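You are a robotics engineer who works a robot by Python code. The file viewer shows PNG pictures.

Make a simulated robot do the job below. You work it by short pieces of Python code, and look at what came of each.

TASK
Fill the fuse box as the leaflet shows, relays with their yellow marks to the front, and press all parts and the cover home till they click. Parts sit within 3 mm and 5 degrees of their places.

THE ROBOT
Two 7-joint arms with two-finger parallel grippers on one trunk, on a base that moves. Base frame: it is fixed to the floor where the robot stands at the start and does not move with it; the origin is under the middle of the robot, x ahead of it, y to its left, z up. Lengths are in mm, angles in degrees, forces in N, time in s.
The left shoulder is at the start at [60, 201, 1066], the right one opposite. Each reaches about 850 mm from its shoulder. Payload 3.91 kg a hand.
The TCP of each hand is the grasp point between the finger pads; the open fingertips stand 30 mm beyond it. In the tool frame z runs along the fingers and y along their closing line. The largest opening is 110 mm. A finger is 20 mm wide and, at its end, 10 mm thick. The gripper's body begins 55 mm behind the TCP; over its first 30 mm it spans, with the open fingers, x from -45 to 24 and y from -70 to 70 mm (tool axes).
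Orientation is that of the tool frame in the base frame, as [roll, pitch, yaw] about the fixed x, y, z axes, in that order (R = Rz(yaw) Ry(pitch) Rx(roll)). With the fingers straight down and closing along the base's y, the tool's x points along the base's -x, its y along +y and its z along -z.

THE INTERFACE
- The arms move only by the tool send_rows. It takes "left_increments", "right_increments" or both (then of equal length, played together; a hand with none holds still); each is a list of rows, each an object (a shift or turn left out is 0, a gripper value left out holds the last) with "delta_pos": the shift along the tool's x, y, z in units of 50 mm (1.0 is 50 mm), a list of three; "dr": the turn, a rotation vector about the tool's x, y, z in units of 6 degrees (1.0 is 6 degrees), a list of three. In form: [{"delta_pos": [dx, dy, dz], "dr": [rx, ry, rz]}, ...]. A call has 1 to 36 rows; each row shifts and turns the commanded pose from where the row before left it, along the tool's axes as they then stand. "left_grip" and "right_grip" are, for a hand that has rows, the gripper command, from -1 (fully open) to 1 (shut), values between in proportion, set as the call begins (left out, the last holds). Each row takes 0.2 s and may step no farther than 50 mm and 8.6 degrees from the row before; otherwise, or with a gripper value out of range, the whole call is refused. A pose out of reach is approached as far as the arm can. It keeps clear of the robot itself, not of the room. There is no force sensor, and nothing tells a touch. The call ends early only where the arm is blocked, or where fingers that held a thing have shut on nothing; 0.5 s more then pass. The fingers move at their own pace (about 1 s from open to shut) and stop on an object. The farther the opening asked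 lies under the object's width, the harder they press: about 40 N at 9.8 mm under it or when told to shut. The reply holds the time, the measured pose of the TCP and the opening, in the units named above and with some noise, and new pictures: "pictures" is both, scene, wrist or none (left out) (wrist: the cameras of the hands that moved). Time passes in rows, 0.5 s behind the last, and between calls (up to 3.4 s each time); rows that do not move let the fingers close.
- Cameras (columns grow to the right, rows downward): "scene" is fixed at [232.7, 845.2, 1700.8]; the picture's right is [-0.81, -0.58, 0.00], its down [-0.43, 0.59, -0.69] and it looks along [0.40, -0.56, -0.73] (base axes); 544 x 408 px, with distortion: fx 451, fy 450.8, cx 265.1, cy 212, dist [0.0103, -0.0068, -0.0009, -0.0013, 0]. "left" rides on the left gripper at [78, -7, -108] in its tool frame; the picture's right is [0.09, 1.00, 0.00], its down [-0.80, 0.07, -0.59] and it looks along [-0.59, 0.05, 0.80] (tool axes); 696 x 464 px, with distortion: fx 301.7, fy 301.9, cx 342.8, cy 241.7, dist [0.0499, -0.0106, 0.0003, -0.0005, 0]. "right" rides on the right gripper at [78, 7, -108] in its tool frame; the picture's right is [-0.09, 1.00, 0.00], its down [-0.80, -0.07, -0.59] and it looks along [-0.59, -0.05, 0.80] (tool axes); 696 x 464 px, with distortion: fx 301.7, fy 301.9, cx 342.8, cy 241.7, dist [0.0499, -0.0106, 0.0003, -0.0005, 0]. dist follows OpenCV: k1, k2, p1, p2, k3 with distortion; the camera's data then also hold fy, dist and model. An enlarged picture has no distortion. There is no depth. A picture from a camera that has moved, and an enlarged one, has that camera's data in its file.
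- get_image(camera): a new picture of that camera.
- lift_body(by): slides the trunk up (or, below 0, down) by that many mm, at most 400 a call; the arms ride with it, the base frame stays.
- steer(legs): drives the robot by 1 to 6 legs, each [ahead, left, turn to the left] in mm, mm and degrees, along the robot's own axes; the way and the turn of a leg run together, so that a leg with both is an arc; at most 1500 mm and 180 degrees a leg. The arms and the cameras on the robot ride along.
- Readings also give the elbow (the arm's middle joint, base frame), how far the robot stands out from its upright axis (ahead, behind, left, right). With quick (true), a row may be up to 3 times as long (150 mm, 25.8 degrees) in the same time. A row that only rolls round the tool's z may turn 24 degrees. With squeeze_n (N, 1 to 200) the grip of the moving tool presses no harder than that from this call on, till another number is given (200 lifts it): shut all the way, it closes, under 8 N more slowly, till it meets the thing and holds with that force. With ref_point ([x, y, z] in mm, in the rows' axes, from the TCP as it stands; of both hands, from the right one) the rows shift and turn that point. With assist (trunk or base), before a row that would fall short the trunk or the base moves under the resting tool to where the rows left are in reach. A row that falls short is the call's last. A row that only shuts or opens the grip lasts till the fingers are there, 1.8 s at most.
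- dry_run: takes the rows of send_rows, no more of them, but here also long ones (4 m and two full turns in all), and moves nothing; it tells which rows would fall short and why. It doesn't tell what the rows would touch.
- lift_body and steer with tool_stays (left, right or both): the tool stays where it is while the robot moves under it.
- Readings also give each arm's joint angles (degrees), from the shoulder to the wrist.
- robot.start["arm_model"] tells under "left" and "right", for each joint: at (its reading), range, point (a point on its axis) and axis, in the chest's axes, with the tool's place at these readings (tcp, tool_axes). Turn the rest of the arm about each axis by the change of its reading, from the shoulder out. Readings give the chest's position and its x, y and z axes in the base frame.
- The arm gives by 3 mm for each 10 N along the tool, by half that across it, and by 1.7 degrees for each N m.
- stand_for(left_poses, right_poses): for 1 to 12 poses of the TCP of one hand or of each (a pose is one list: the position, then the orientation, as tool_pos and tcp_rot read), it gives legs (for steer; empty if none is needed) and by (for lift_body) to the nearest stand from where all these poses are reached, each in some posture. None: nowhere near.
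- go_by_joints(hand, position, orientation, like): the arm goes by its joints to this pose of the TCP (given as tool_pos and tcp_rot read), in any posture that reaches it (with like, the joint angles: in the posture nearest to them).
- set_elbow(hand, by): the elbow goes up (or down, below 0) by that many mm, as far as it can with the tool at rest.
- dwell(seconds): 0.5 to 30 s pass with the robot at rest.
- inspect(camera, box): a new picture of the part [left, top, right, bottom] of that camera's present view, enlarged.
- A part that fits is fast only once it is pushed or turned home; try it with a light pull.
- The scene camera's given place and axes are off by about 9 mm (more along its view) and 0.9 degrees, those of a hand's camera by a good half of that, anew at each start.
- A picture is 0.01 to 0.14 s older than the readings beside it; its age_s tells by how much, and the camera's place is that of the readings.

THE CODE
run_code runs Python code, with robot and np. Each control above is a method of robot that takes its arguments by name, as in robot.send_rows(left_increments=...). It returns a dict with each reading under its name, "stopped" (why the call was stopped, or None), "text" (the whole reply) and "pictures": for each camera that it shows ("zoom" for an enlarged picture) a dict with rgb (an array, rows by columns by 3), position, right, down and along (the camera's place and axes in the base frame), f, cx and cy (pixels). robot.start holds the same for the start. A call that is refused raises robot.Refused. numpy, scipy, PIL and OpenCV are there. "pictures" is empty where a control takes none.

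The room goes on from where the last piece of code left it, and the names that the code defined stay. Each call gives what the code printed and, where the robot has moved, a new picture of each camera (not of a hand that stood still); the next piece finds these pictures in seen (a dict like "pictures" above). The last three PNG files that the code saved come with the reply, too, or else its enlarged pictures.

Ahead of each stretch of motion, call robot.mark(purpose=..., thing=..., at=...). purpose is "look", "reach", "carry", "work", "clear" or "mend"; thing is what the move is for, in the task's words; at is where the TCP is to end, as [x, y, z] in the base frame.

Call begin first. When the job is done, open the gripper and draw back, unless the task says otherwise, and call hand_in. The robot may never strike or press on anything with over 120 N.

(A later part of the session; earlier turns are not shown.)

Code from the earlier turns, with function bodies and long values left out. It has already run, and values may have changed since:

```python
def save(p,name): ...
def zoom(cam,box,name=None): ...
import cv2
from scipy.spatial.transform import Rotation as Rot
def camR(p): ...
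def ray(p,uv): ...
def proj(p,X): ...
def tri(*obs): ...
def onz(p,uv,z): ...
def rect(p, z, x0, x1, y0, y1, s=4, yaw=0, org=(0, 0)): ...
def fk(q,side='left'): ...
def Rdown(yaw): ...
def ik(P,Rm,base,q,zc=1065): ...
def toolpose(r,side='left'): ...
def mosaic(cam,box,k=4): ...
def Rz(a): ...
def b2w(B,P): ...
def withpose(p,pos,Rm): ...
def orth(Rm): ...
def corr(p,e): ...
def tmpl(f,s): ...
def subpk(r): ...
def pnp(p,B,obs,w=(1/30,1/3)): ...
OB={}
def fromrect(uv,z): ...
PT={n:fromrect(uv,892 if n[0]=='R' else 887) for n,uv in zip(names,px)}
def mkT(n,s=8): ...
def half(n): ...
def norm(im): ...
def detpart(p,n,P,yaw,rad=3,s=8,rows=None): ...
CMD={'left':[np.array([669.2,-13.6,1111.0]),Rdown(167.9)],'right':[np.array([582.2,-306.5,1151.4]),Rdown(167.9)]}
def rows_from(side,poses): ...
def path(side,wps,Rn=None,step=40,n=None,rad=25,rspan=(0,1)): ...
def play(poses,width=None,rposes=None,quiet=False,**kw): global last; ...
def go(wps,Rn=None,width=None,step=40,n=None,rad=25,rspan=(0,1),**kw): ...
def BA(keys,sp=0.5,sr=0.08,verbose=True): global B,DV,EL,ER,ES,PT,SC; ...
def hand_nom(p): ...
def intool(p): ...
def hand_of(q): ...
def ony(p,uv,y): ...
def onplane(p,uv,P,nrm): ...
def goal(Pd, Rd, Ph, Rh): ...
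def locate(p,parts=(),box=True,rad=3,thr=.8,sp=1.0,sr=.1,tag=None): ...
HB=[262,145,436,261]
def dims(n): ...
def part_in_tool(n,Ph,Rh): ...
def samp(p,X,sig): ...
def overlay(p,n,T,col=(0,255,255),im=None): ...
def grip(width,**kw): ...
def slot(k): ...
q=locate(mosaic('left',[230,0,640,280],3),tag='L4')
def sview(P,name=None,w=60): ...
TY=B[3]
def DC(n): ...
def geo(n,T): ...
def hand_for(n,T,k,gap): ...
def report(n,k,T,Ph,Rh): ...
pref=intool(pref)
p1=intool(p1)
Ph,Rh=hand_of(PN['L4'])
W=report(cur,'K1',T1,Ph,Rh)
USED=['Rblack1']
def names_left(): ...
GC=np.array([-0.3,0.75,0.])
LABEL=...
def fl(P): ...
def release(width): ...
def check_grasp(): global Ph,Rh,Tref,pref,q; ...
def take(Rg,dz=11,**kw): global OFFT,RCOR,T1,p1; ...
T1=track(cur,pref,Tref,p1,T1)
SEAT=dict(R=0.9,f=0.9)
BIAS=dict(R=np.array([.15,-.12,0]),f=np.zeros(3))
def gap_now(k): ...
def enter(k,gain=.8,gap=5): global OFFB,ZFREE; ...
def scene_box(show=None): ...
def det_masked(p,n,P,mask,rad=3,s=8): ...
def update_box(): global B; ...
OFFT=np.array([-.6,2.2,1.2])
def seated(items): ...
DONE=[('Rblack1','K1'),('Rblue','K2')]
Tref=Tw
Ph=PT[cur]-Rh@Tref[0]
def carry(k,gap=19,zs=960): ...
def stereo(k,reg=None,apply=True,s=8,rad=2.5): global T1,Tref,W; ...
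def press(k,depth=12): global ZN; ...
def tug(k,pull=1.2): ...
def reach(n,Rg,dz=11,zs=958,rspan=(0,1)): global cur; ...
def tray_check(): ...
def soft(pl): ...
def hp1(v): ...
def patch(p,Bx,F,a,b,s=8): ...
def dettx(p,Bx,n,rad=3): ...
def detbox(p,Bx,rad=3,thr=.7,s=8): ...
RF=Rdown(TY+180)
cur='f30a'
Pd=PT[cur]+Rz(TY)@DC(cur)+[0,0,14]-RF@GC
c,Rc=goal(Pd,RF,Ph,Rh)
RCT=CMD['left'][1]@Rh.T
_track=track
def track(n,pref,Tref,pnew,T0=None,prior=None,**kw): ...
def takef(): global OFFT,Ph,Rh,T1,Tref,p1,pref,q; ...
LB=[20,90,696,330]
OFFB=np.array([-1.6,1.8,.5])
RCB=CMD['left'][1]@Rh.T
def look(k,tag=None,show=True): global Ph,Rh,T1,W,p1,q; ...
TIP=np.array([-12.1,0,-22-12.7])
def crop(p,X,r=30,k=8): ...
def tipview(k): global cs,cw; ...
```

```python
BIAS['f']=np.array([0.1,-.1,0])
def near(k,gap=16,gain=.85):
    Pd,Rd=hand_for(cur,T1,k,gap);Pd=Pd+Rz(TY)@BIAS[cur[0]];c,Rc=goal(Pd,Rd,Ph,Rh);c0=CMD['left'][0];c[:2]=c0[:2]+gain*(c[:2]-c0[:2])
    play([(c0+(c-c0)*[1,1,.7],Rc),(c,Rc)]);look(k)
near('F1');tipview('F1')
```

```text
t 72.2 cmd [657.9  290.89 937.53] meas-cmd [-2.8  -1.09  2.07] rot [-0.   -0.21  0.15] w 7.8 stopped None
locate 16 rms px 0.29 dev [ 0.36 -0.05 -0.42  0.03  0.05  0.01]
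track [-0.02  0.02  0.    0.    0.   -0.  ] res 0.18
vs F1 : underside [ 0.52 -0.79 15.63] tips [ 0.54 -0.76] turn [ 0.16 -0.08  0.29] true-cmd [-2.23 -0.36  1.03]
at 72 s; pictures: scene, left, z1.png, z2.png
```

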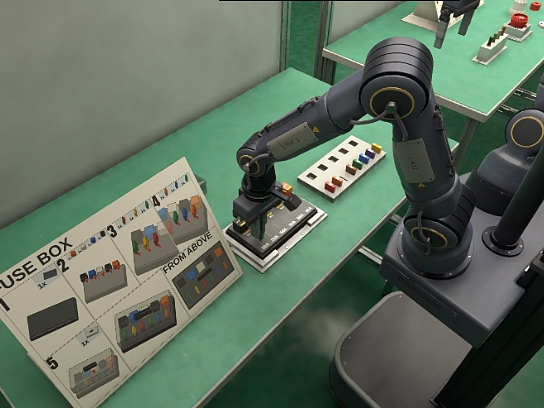

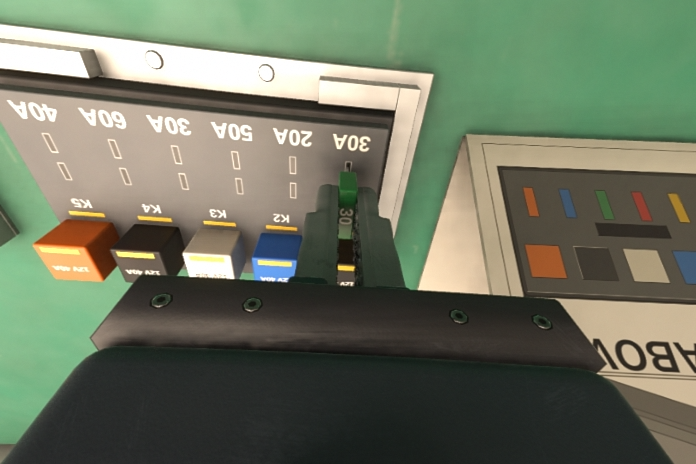

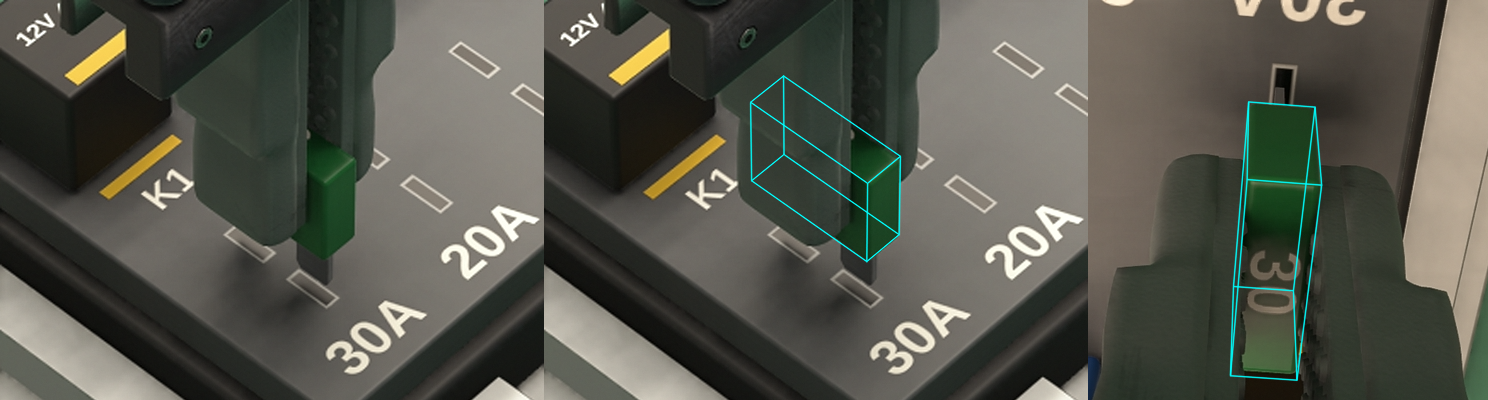

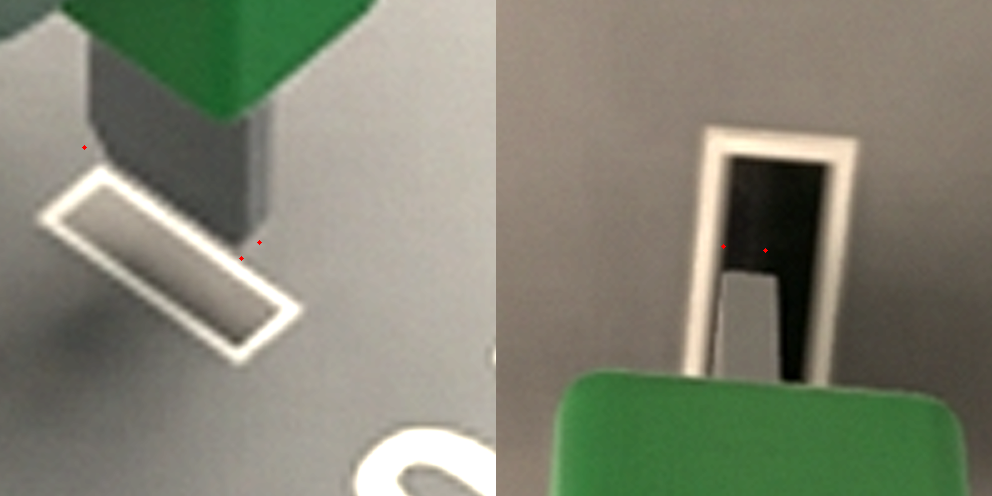

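```python
def enter(k,gain=.9,gap=6):
    global ZFREE,OFFB
    g=gap_now(k);OFFB=.3*OFFB+.7*(Ph-CMD['left'][0]);ZFREE=(Ph-CMD['left'][0])[2]
    Pd,Rd=hand_for(cur,T1,k,gap);Pd=Pd+Rz(TY)@BIAS[cur[0]];c,Rc=goal(Pd,Rd,Ph,Rh);c0,R0_=CMD['left'];c[:2]=c0[:2]+gain*(c[:2]-c0[:2])
    Rc=Rot.from_rotvec(.6*Rot.from_matrix(Rc@R0_.T).as_rotvec()).as_matrix()@R0_
    robot.mark(purpose='work',thing=LABEL[cur],at=fl(Pd-[0,0,gap-SEAT[cur[0]]]))
    z1=c0[2]-max(0,g-16)*.6;zs=np.r_[z1,np.linspace(z1-1.5,c[2],4)]
    play([(np.r_[c[:2],z],Rc) for z in zs]);look(k)
    assert gap_now(k)<10.8,'not entered'
enter('F1')
```

```text
t 73.6 cmd [657.64 291.64 927.91] meas-cmd [-1.14 -0.54  2.99] rot [ 0.06 -0.47  0.33] w 7.8 stopped None
locate 16 rms px 0.31 dev [-1.37  0.38 -0.74  0.01  0.02 -0.02]
track [-0.02  0.02  0.    0.    0.   -0.  ] res 0.18
vs F1 : underside [ 0.19 -0.09  7.71] tips [ 0.23 -0.07] turn [ 0.12 -0.2   0.3 ] true-cmd [-2.3  -0.35  2.74]
at 74 s; pictures: scene, left, z1.png
```

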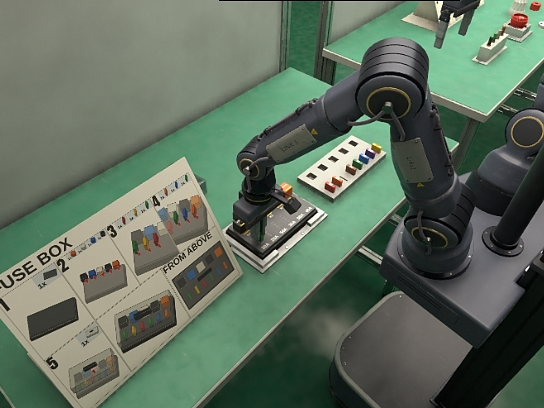

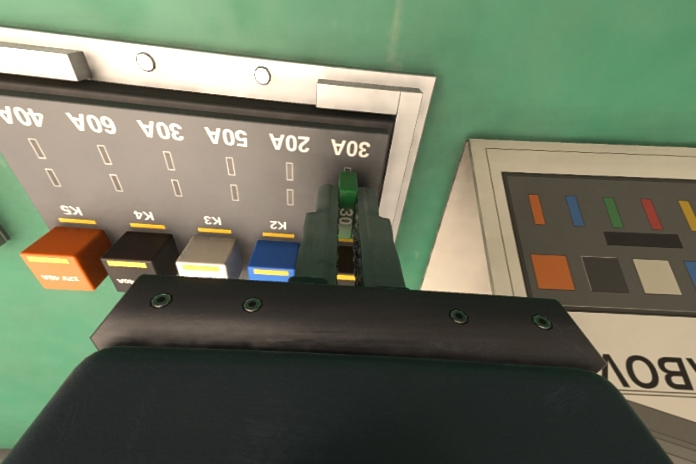

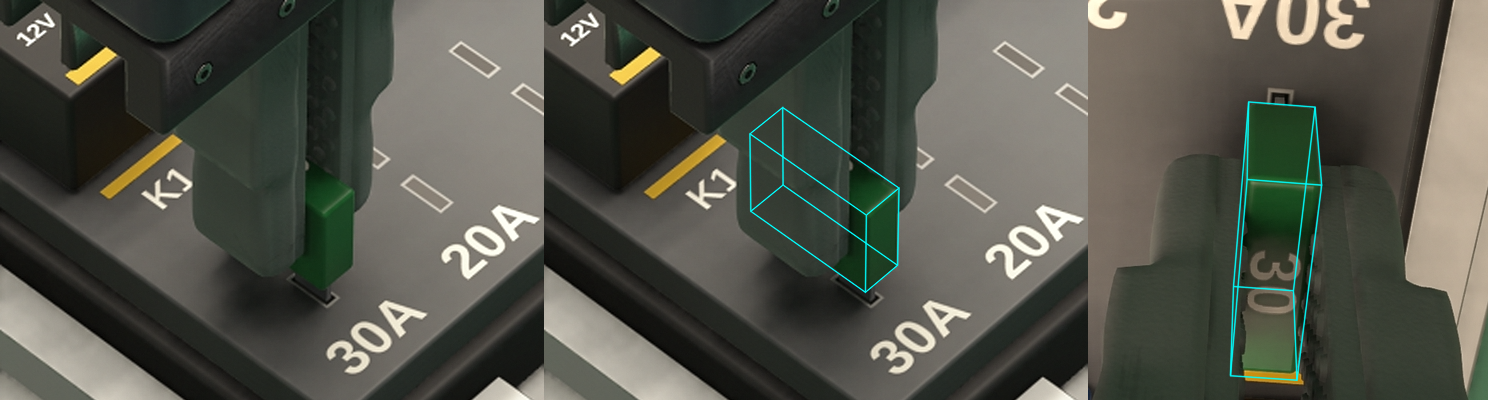

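```python
SEAT['f']=0.3
try: press('F1',depth=11)
except AssertionError as e: print(e)
```

```text
t 74.6 cmd [657.64 291.64 911.21] meas-cmd [-1.74  0.06 12.79] rot [ 0.16 -0.48  0.33] w 7.8 stopped None
locate 18 rms px 0.36 dev [-0.18  0.21  0.77  0.04  0.03  0.02]
track [-0.02  0.02  0.    0.    0.   -0.  ] res 0.18
vs F1 : underside [ 0.36 -0.09 -0.15] tips [ 0.41 -0.05] turn [ 0.23 -0.23  0.24] true-cmd [-2.15 -0.44 11.58]
press N about 35
at 75 s; pictures: scene, left, z1.png
```

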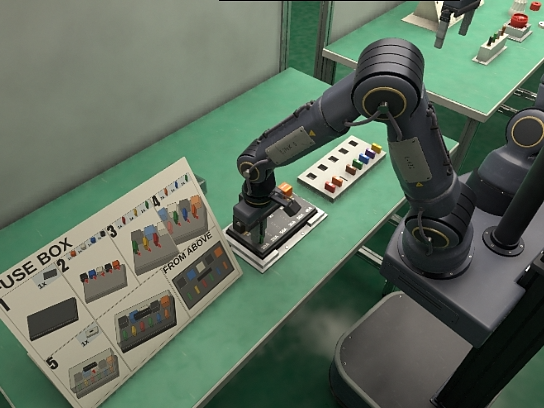

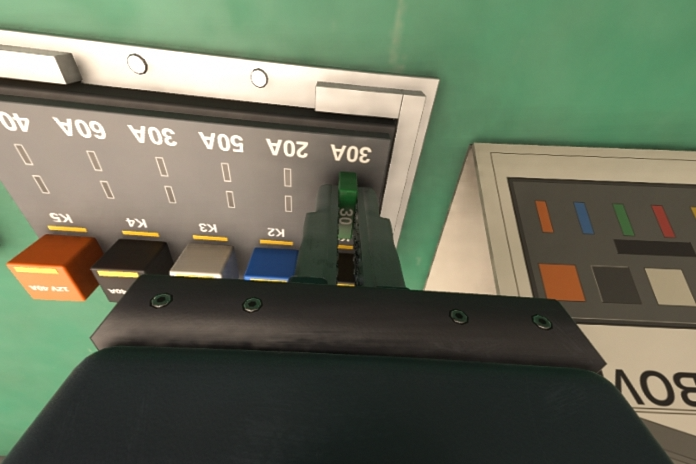

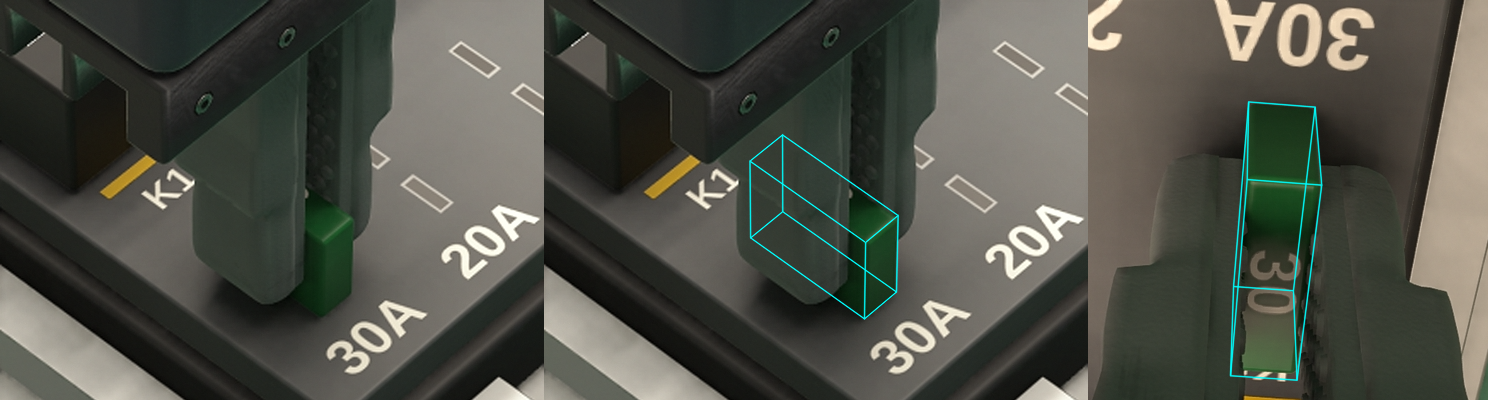

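```python
SEAT['f']=0.0;BIAS['f']=np.array([.2,-.1,0])
def tug(k,pull=1.1):
    c0,Rc=CMD['left'];ZN=Ph[2]-ZFREE;g0=gap_now(k);play([(np.r_[c0[:2],z],Rc) for z in (ZN-3,ZN+pull)]);look(k)
    print('pull N about %.0f'%((ZFREE-(Ph-CMD['left'][0])[2])/.3))
    assert gap_now(k)<g0+.55,'came loose'
    DONE.append((cur,k))
def check_grasp():
    global Ph,Rh,Tref,pref,q
    q=locate(mosaic('left',LB,3),names_left(),box=True,thr=.74,tag='G_'+cur);Ph,Rh=hand_of(q)
    Tref=part_in_tool(cur,Ph,Rh);pref=intool(zoom('left',HB))
    print(list(OB['G_'+cur]),'part in tool',geo(cur,Tref)[0],'hand',Rot.from_matrix(Rh).as_euler('xyz',degrees=True),'true-cmd',Ph-CMD['left'][0])
    save(overlay(pref,cur,geo(cur,Tref)),'z1.png')
tug('F1')
RCOR=Rot.from_rotvec(np.radians([0,0,-.15])).as_matrix()
print(np.degrees(Rot.from_matrix(RCT).as_rotvec()),np.degrees(Rot.from_matrix(RCB).as_rotvec()));RCOR=RCT
release(21);reach('f20',RF,dz=14,zs=958);save(seated(DONE),'z2.png')
```

```text
t 75.5 cmd [657.64 291.64 922.85] meas-cmd [-2.24  0.36  1.35] rot [-0.   -0.16  0.33] w 7.8 stopped None
locate 18 rms px 0.37 dev [ 1.41 -0.49 -0.16  0.13 -0.1   0.11]
track [-0.02  0.02  0.    0.    0.   -0.  ] res 0.17
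vs F1 : underside [ 0.35 -0.07 -0.01] tips [ 0.36 -0.06] turn [ 0.05 -0.05  0.12] true-cmd [-2.03 -0.31  0.08]
pull N about 3
[-0.01 -0.08 -0.37] [ 0.18 -0.05  0.13]
t 76.2 cmd [657.64 291.64 922.85] meas-cmd [-2.94 -0.44  2.85] rot [ 0.1  -0.07 -0.07] w 20.8 stopped None
t 80.7 cmd [ 594.99 -195.91  904.78] meas-cmd [-0.79 -0.29  0.42] rot [ 0.09 -0.13  0.14] w 20.8 stopped None
locate 3 rms px 0.15 dev [ 1.11 -0.22 -1.39  0.01  0.06 -0.07]
['f70', 'f30b', 'f60'] part in tool [-0.32  0.54 13.5 ] hand [179.94  -0.05 173.87] true-cmd [-1.78  1.3   0.64]
box moved [-0.13 -0.11  0.    0.19] 26
K1 Rblack1 apparent offset [ 0.18 -0.08] height 0.19 score 0.96
K2 Rblue apparent offset [ 0.06 -0.2 ] height 0.19 score 0.92
K3 Rwhite apparent offset [ 0.01 -0.01] height 0.02 score 0.91
K4 Rblack2 apparent offset [ 0.11 -0.06] height 0.12 score 0.95
K5 Rorange apparent offset [ 0.28 -0.4 ] height 0.50 score 0.93
F1 f30a apparent offset [0.25 0.08] height 0.13 score 0.91
at 81 s; pictures: scene, left, z1.png, z2.png
```

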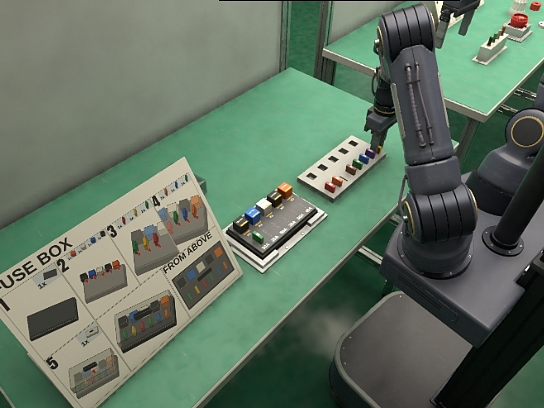

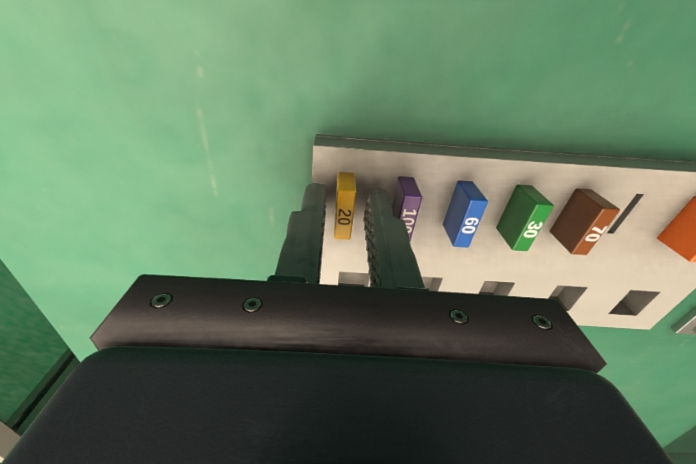

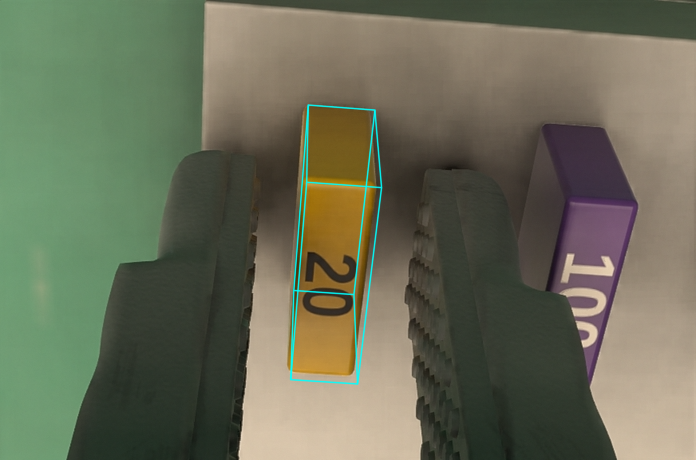

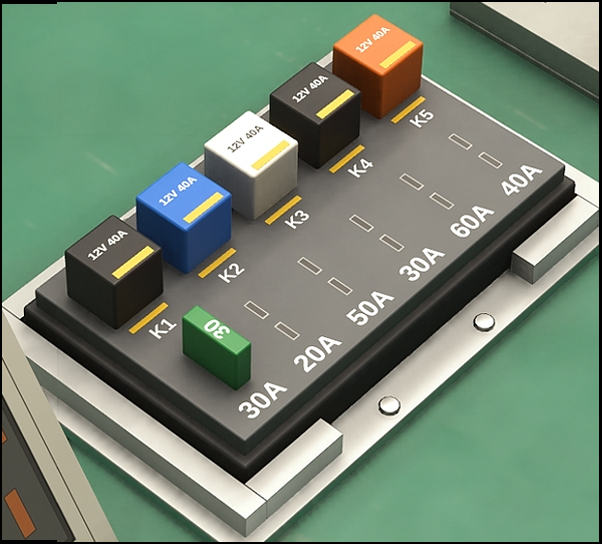

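```python
def nudge(d):
    global Tref
    PT[cur]=PT[cur]+Rh@np.array(d);Tref=part_in_tool(cur,Ph,Rh)
def fuse_to(k,gap=19):
    global RCT,RCOR,RCB,T1,Tref
    RCT=CMD['left'][1]@Rh.T;takef();T1[0][1]=.78;Tref=T1;RCOR=RCB;carry(k,gap=gap,zs=962);RCB=CMD['left'][1]@Rh.T;tipview(k)
nudge([.15,-.42,0]);OFFB=np.array([-2.2,.2,1.1]);RCB=Rot.from_rotvec(np.radians([.05,0,0])).as_matrix()
fuse_to('F2')
```

```text
t 81.3 cmd [ 594.78 -196.51  905.29] meas-cmd [-0.68  1.11  1.21] rot [ 0.22 -0.11  0.05] w 7.4 stopped None
locate 3 rms px 0.09 dev [ 0.98 -0.64 -1.26  0.02  0.05 -0.03]
track [ 0.14  0.69  0.   -0.   -0.01  0.03] res 0.44
in hand [-0.86  0.93 13.8 ] [ 0.19 -0.11 -0.05]
t 85.6 cmd [653.01 259.74 940.4 ] meas-cmd [-2.41 -0.24  2.2 ] rot [0.17 0.17 0.08] w 7.3 stopped None
locate 14 rms px 0.24 dev [ 0.23 -0.17 -0.1   0.05  0.06 -0.01]
track [-0.04 -0.01  0.    0.    0.   -0.  ] res 0.21
vs F2 : underside [ 0.38  0.11 18.78] tips [0.29 0.16] turn [0.22 0.43 0.14] true-cmd [-1.59  0.12  0.88]
at 86 s; pictures: scene, left, z1.png, z2.png
```

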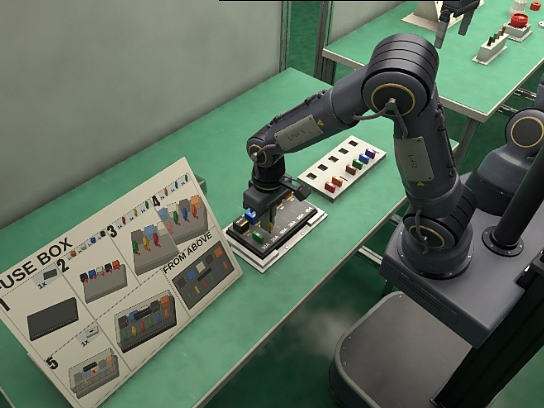

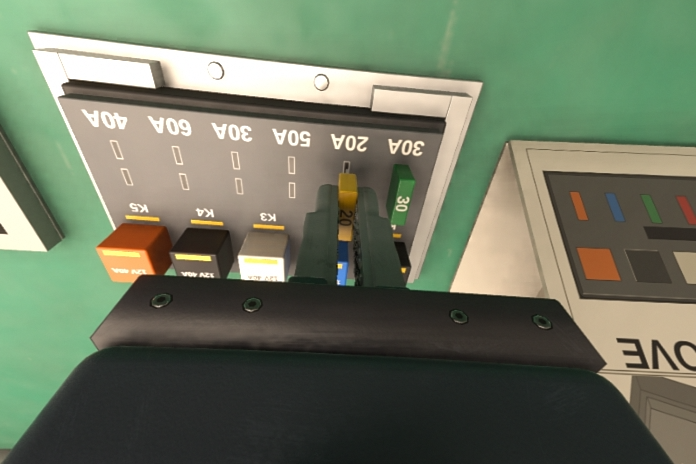

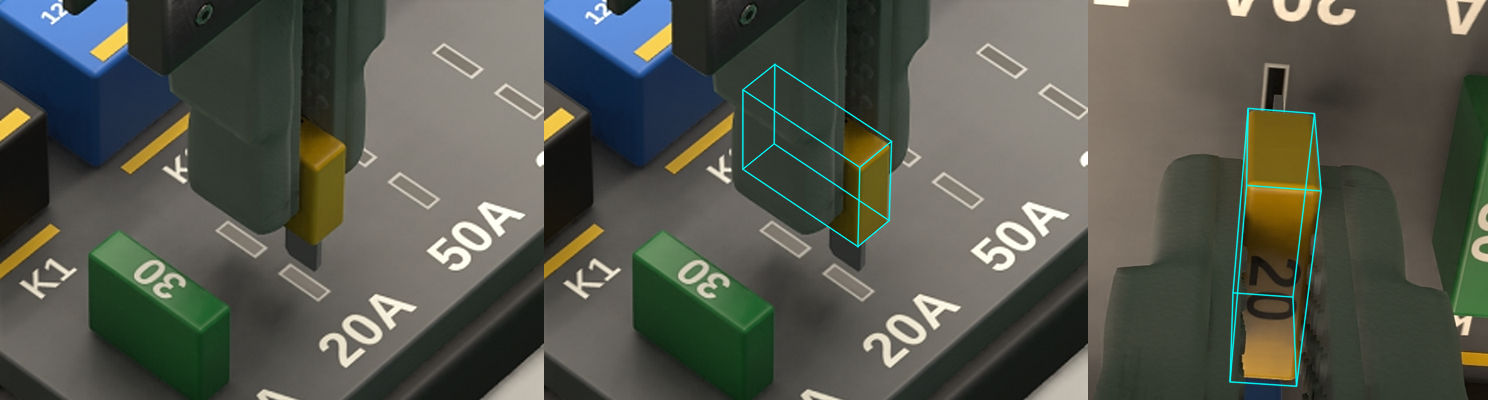

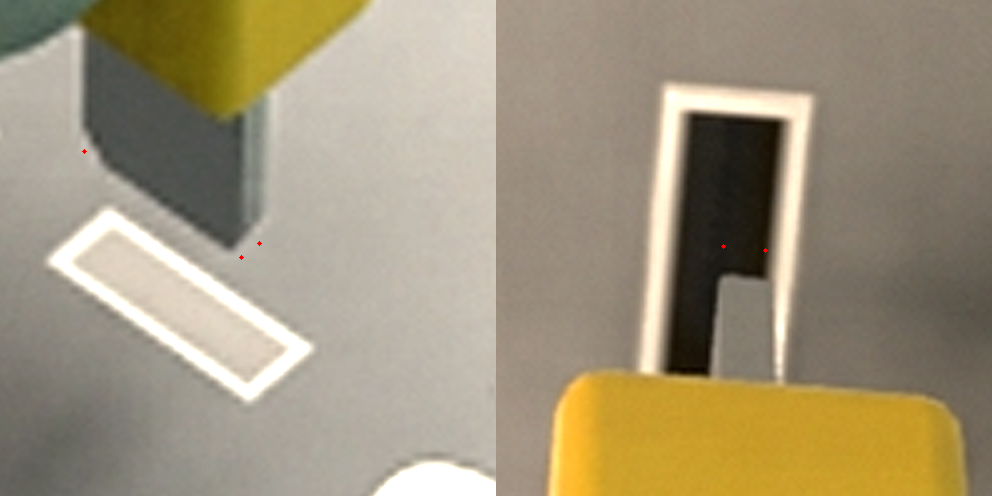

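```python
SEAT['f']=0.15
enter('F2');press('F2',depth=11.5);tug('F2')
```

```text
t 86.9 cmd [652.6  259.72 927.62] meas-cmd [-0.7  -0.02  2.98] rot [-0.    0.14  0.27] w 7.3 stopped None
locate 17 rms px 0.31 dev [-1.16 -0.4  -0.09 -0.    0.01  0.02]
track [-0.03 -0.01  0.    0.    0.   -0.  ] res 0.21
vs F2 : underside [ 0.27 -0.03  8.25] tips [ 0.25 -0.05] turn [-0.1   0.09  0.12] true-cmd [-1.5   0.23  3.14]
t 87.9 cmd [652.6  259.72 910.27] meas-cmd [-0.8  -0.12 11.73] rot [0.2  0.12 0.17] w 7.3 stopped None
locate 15 rms px 0.27 dev [-0.51  0.14 -2.01  0.07  0.03 -0.05]
track [-0.04 -0.01  0.    0.    0.   -0.  ] res 0.21
vs F2 : underside [ 0.23 -0.07 -0.11] tips [ 0.22 -0.06] turn [0.03 0.04 0.11] true-cmd [-1.58  0.12 12.12]
press N about 37
t 88.6 cmd [652.6  259.72 922.62] meas-cmd [-0.7   0.08 -0.52] rot [0.02 0.34 0.07] w 7.3 stopped None
locate 15 rms px 0.27 dev [-0.92 -0.01 -1.29  0.05 -0.02  0.04]
track [-0.04 -0.01  0.    0.    0.   -0.  ] res 0.20
vs F2 : underside [ 0.25 -0.05 -0.03] tips [ 0.19 -0.08] turn [-0.16  0.29  0.08] true-cmd [-1.39  0.25 -0.14]
pull N about 3
at 89 s; pictures: scene, left, z1.png
```

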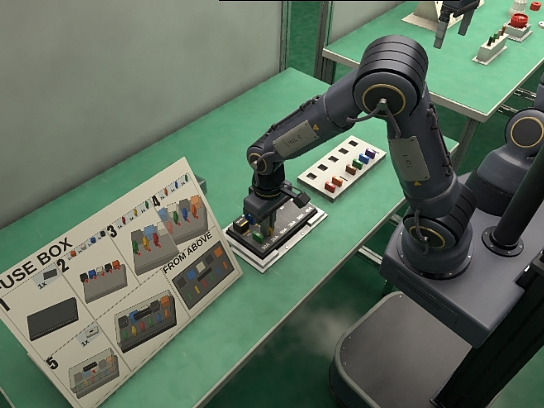

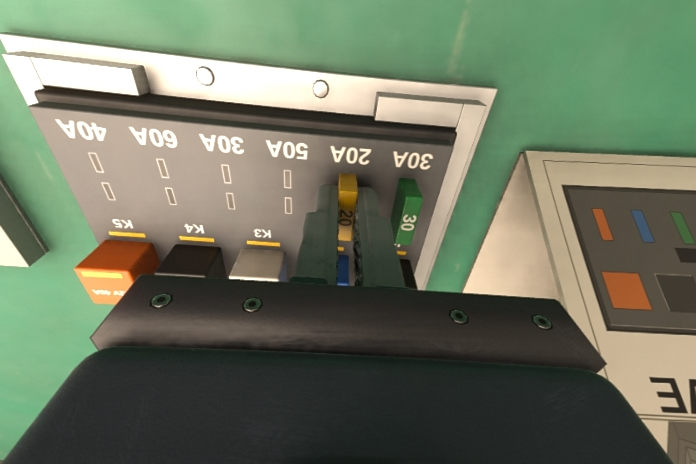

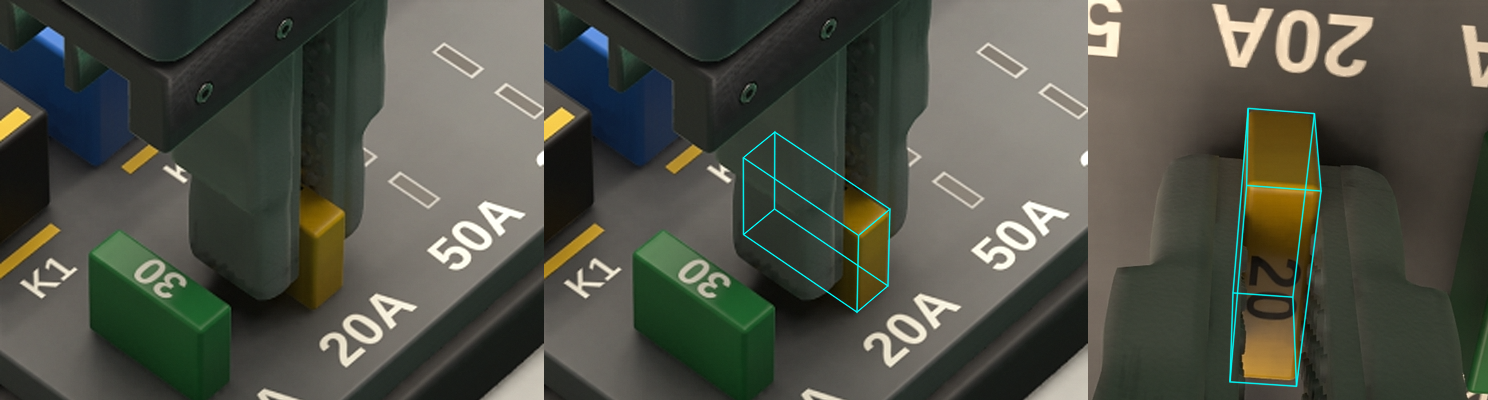

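```python
tc=tray_check();RCOR=RCT
release(21);reach('f50',RF,dz=14,zs=966);save(seated(DONE[5:]),'z2.png')
```

```text
tray {'f50': [-0.0, -0.0], 'f40': [-0.1, -0.1], 'f70': [0.0, -0.2], 'f30b': [0.0, -0.2], 'f60': [-0.0, -0.2], 'f100': [-0.0, -0.3]}
t 89.3 cmd [652.6  259.72 922.62] meas-cmd [-2.3   1.18  2.98] rot [ 0.27 -0.19  0.17] w 20.7 stopped None
t 91.9 cmd [618.18  25.42 904.83] meas-cmd [-1.38  0.48  4.47] rot [-0.25 -0.04  0.09] w 20.7 stopped None
locate 17 rms px 0.32 dev [-0.17 -0.09 -0.42 -0.07  0.   -0.06]
['K3y', 'K4y', 'K5y', 'F4b', 'F4f', 'F5b', 'F5f', 'F6b', 'F6f', 'A5', 'A6', 'N3', 'N4', 'N5', 'f50', 'f70', 'f30b'] part in tool [-0.39  2.11 16.27] hand [-179.74    0.03  173.89] true-cmd [-2.02 -0.02  3.08]
box moved [-0.15 -0.22  0.    0.23] 23
F1 f30a apparent offset [0.18 0.19] height -0.00 score 0.90
F2 f20 apparent offset [-0.02  0.51] height -0.39 score 0.94
at 92 s; pictures: scene, left, z1.png, z2.png
```

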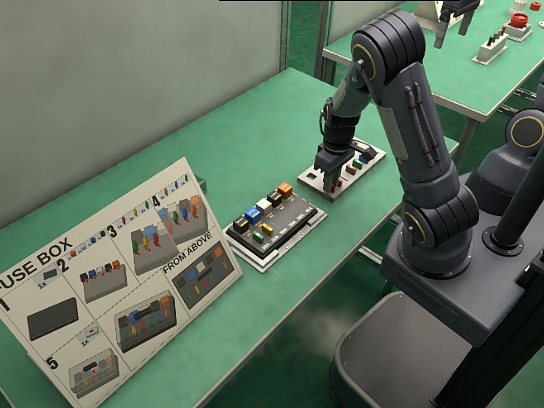

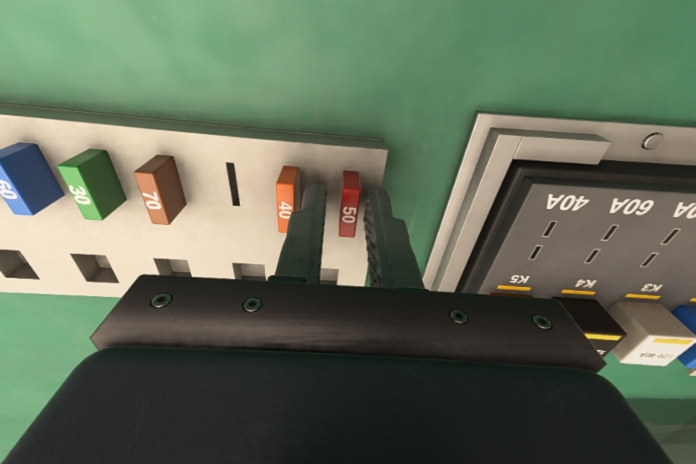

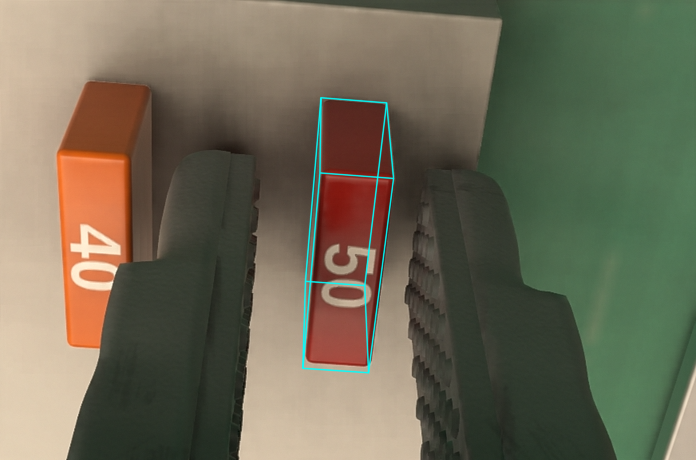

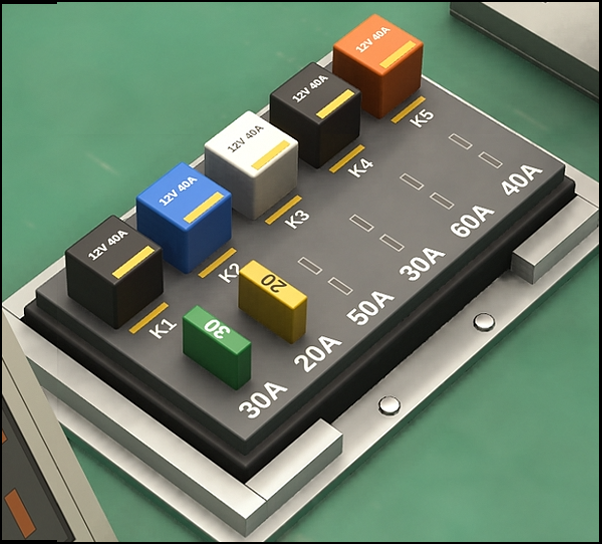

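```python
def takef():
    global T1,p1,OFFT,Tref,pref,Ph,Rh,q
    OFFT=.6*OFFT+.4*(Ph-CMD['left'][0]);y0=np.degrees(Rot.from_matrix(Rh@RF.T).as_rotvec())
    Pd=PT[cur]+Rz(TY)@DC(cur)+[0,0,14]-RF@GC;c=CMD['left'][0]+(Pd-Ph)*[.7,.75,.6];Rc=Rot.from_rotvec(-.6*np.radians(y0)).as_matrix()@CMD['left'][1]
    r=play([(c,Rc)]*3,width=0)
    assert 5.5<r['left_width']<10,r['left_width']
    q=locate(mosaic('left',LB,3),[n for n in names_left() if n!=cur]);Ph,Rh=hand_of(q);T0=part_in_tool(cur,Ph,Rh)
    p1=intool(zoom('left',HB));T1=track(cur,pref,Tref,p1,T0);print('in hand',geo(cur,T1)[0],np.degrees(Rot.from_matrix(T1[1]@(RF.T@Rz(TY)).T).as_rotvec()))
    rv=Rot.from_matrix(T1[1]@(RF.T@Rz(TY)).T).as_rotvec()*[0,1,0];T1=(T1[0],Rot.from_rotvec(rv).as_matrix()@RF.T@Rz(TY))
    pref,Tref=p1,T1;USED.append(cur)
fuse_to('F3')
```

```text
t 92.6 cmd [618.34  26.37 903.46] meas-cmd [-1.54 -0.77  3.24] rot [-0.39  0.06  0.  ] w 7.7 stopped None
locate 17 rms px 0.33 dev [ 0.2  -0.59 -1.19 -0.05  0.03 -0.1 ]
track [ 0.69 -0.84  0.02 -0.    0.01  0.02] res 0.42
in hand [-0.04  0.44 14.68] [-0.26  0.08 -0.14]
t 95.1 cmd [650.1  227.81 941.43] meas-cmd [-1.2   1.09  1.77] rot [-0.01  0.2   0.18] w 7.6 stopped None
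locate 14 rms px 0.26 dev [-0.6   0.1  -0.53  0.06  0.05 -0.14]
track [-0.02  0.02  0.    0.    0.    0.  ] res 0.16
vs F3 : underside [ 0.59  0.52 19.8 ] tips [0.62 0.5 ] turn [-0.1  -0.14  0.18] true-cmd [-1.25  0.65  1.74]
at 95 s; pictures: scene, left, z1.png, z2.png
```

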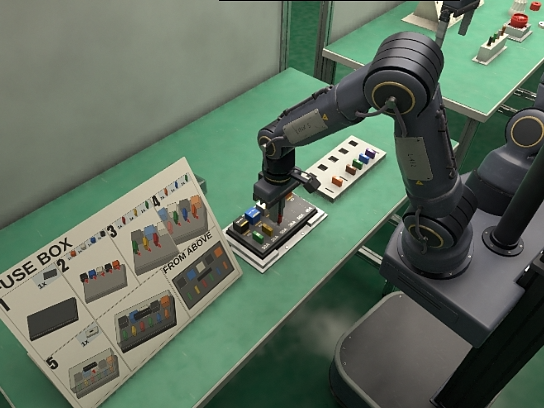

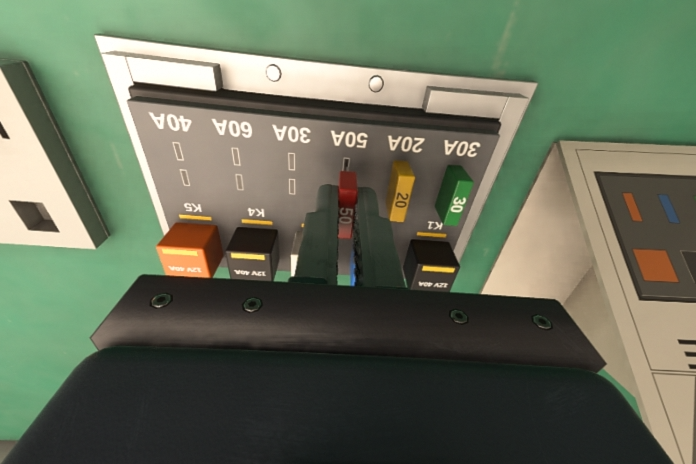

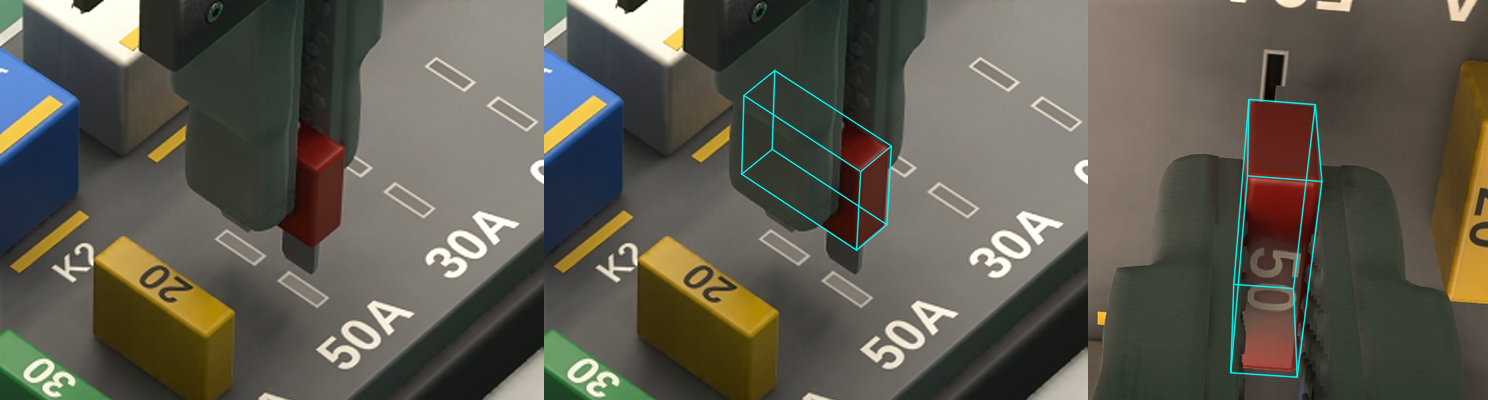

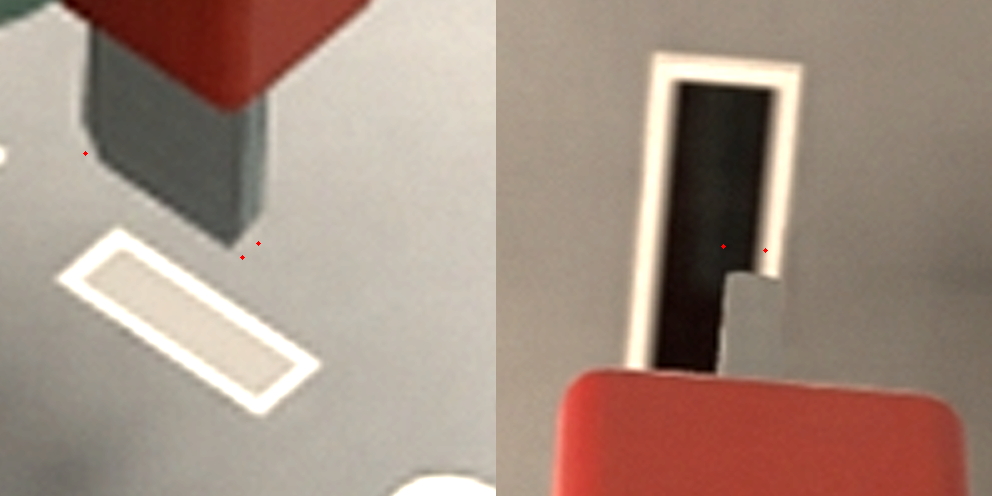

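```python
BIAS['f']=np.array([.2,-.2,0])
enter('F3');press('F3',depth=11.5);tug('F3');BIAS['f']=np.array([.2,-.1,0])
```

```text
t 96.5 cmd [649.76 227.14 927.63] meas-cmd [ 0.44 -0.64  2.37] rot [ 0.   -0.08  0.19] w 7.6 stopped None
locate 15 rms px 0.26 dev [ 0.48 -0.72 -0.88  0.02  0.06 -0.03]
track [-0.02  0.03  0.    0.    0.    0.  ] res 0.16
vs F3 : underside [-0.03 -0.16  6.47] tips [ 0.01 -0.18] turn [-0.06 -0.2   0.17] true-cmd [-1.64  0.68  2.22]
t 97.6 cmd [649.76 227.14 910.28] meas-cmd [-1.76 -0.14 13.32] rot [0.32 0.08 0.39] w 7.6 stopped None
locate 15 rms px 0.28 dev [ 0.04 -0.42 -1.06  0.05  0.09 -0.05]
track [-0.03  0.04  0.    0.    0.    0.  ] res 0.16
vs F3 : underside [ 0.3  -0.13 -0.25] tips [ 0.34 -0.1 ] turn [ 0.16 -0.22  0.16] true-cmd [-1.34  0.54 12.84]
press N about 37
t 98.2 cmd [649.76 227.14 922.48] meas-cmd [-1.66 -0.04  1.12] rot [0.01 0.02 0.39] w 7.6 stopped None
locate 15 rms px 0.27 dev [-0.19  0.17 -0.41  0.01  0.02 -0.16]
track [-0.03  0.04  0.    0.    0.    0.  ] res 0.16
vs F3 : underside [ 0.29 -0.11 -0.15] tips [ 0.32 -0.1 ] turn [ 0.05 -0.13  0.17] true-cmd [-1.28  0.62  0.74]
pull N about 3
at 98 s; pictures: scene, left, z1.png
```

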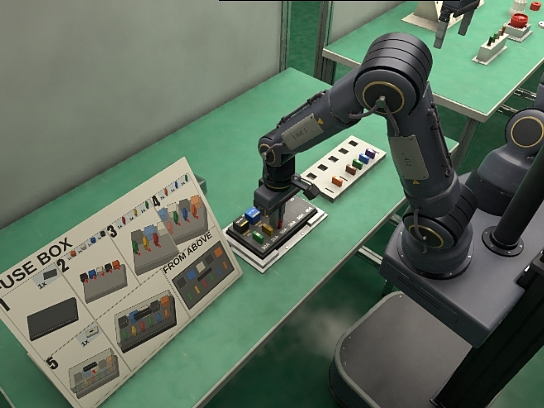

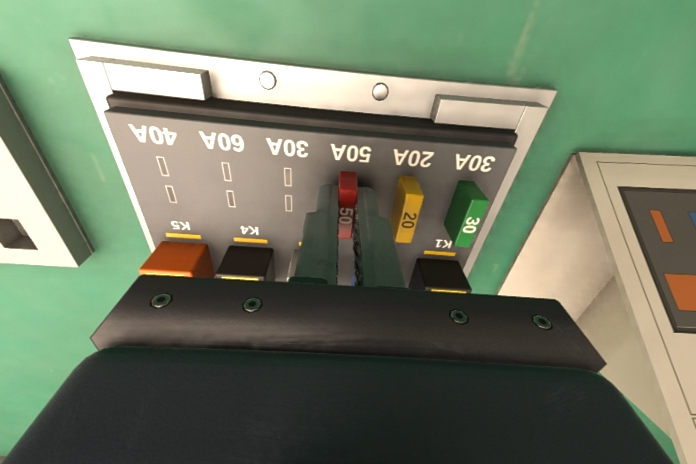

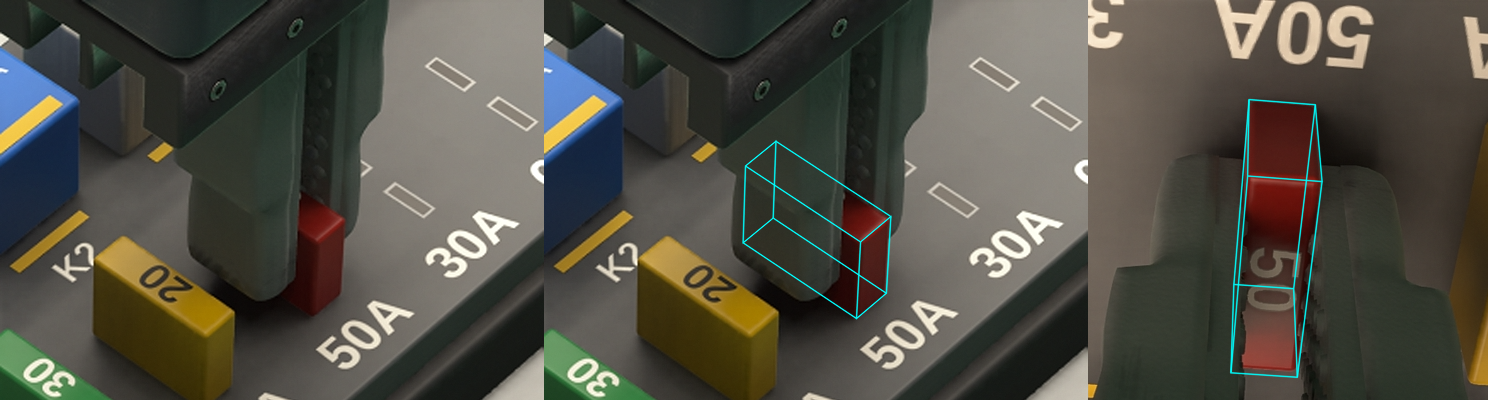

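```python
RCOR=Rot.from_rotvec(np.radians([0,0,-.3])).as_matrix()
release(21);reach('f30b',RF,dz=14,zs=966);save(seated(DONE[5:]),'z2.png')
```

```text
t 98.9 cmd [649.76 227.14 922.48] meas-cmd [-0.86 -0.94  0.52] rot [ 0.13  0.2  -0.11] w 20.7 stopped None
t 102.5 cmd [ 605.01 -100.64  904.08] meas-cmd [-0.31 -0.76  2.22] rot [ 0.   -0.    0.17] w 20.7 stopped None
locate 3 rms px 0.07 dev [ 0.6  -0.5  -0.75  0.01  0.04  0.  ]
['f40', 'f30b', 'f100'] part in tool [-0.45  1.76 13.04] hand [-179.98   -0.12  173.93] true-cmd [-2.1  -0.25  0.75]
box moved [-0.54 -0.38  0.    0.03] 20
F1 f30a apparent offset [0.17 0.2 ] height -0.02 score 0.90
F2 f20 apparent offset [-0.01  0.54] height -0.41 score 0.94
F3 f50 apparent offset [ 0.05 -0.09] height 0.10 score 0.92
at 103 s; pictures: scene, left, z1.png, z2.png
```

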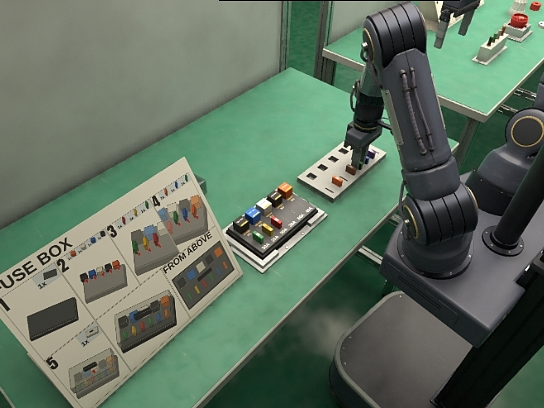

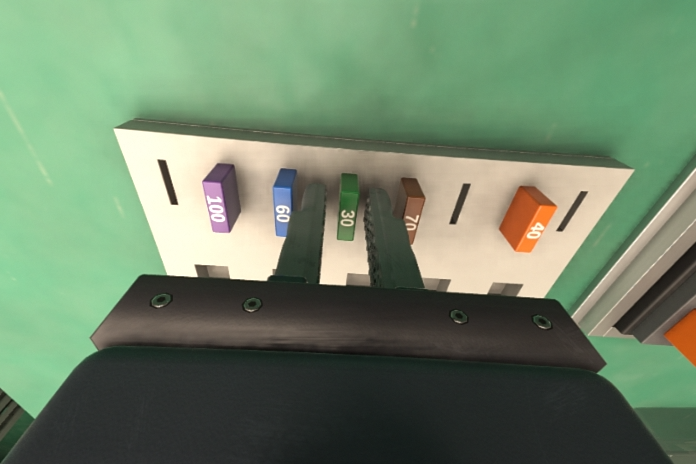

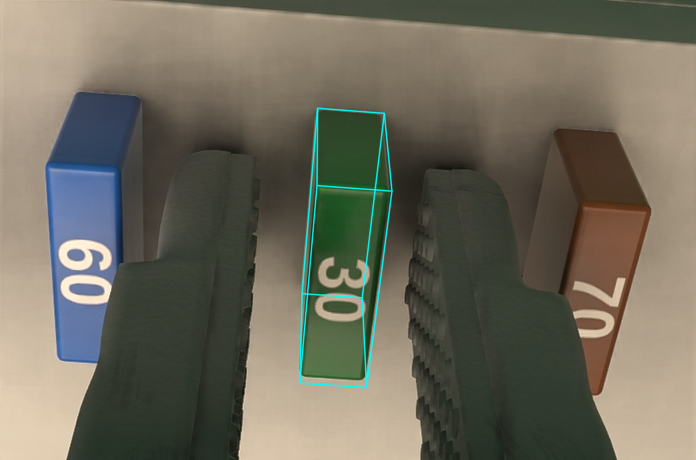

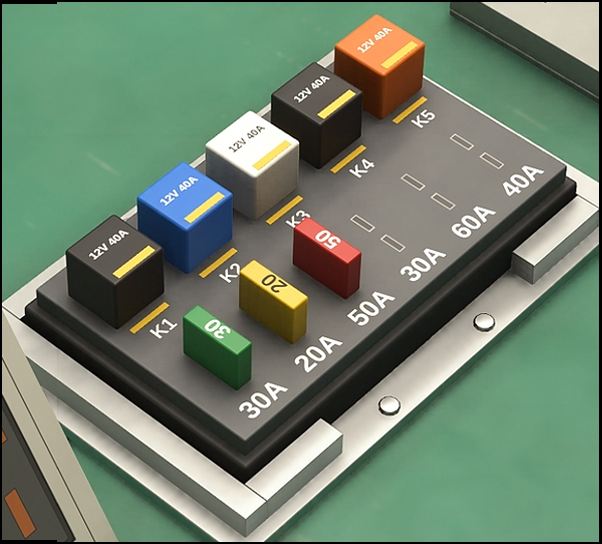

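```python
fuse_to('F4')
```

```text
t 103.2 cmd [605.17 -99.9  904.66] meas-cmd [-0.57  0.9   1.44] rot [0.1  0.16 0.11] w 7.8 stopped None
locate 3 rms px 0.10 dev [ 0.88  0.02 -0.8   0.   -0.   -0.02]
track [-0.19  1.23  0.02 -0.    0.01  0.04] res 0.33
in hand [-0.14  0.94 13.81] [ 0.02 -0.2  -0.06]
t 106.0 cmd [646.06 195.6  940.  ] meas-cmd [-0.56  2.3   2.8 ] rot [0.18 0.16 0.16] w 7.7 stopped None
locate 12 rms px 0.26 dev [ 0.32 -0.42  0.08  0.07  0.1  -0.11]
track [-0.03  0.01  0.    0.    0.   -0.  ] res 0.18
vs F4 : underside [ 0.26  0.88 19.28] tips [0.25 0.89] turn [ 0.05  0.09 -0.14] true-cmd [-1.03  1.3   1.79]
at 106 s; pictures: scene, left, z1.png, z2.png
```

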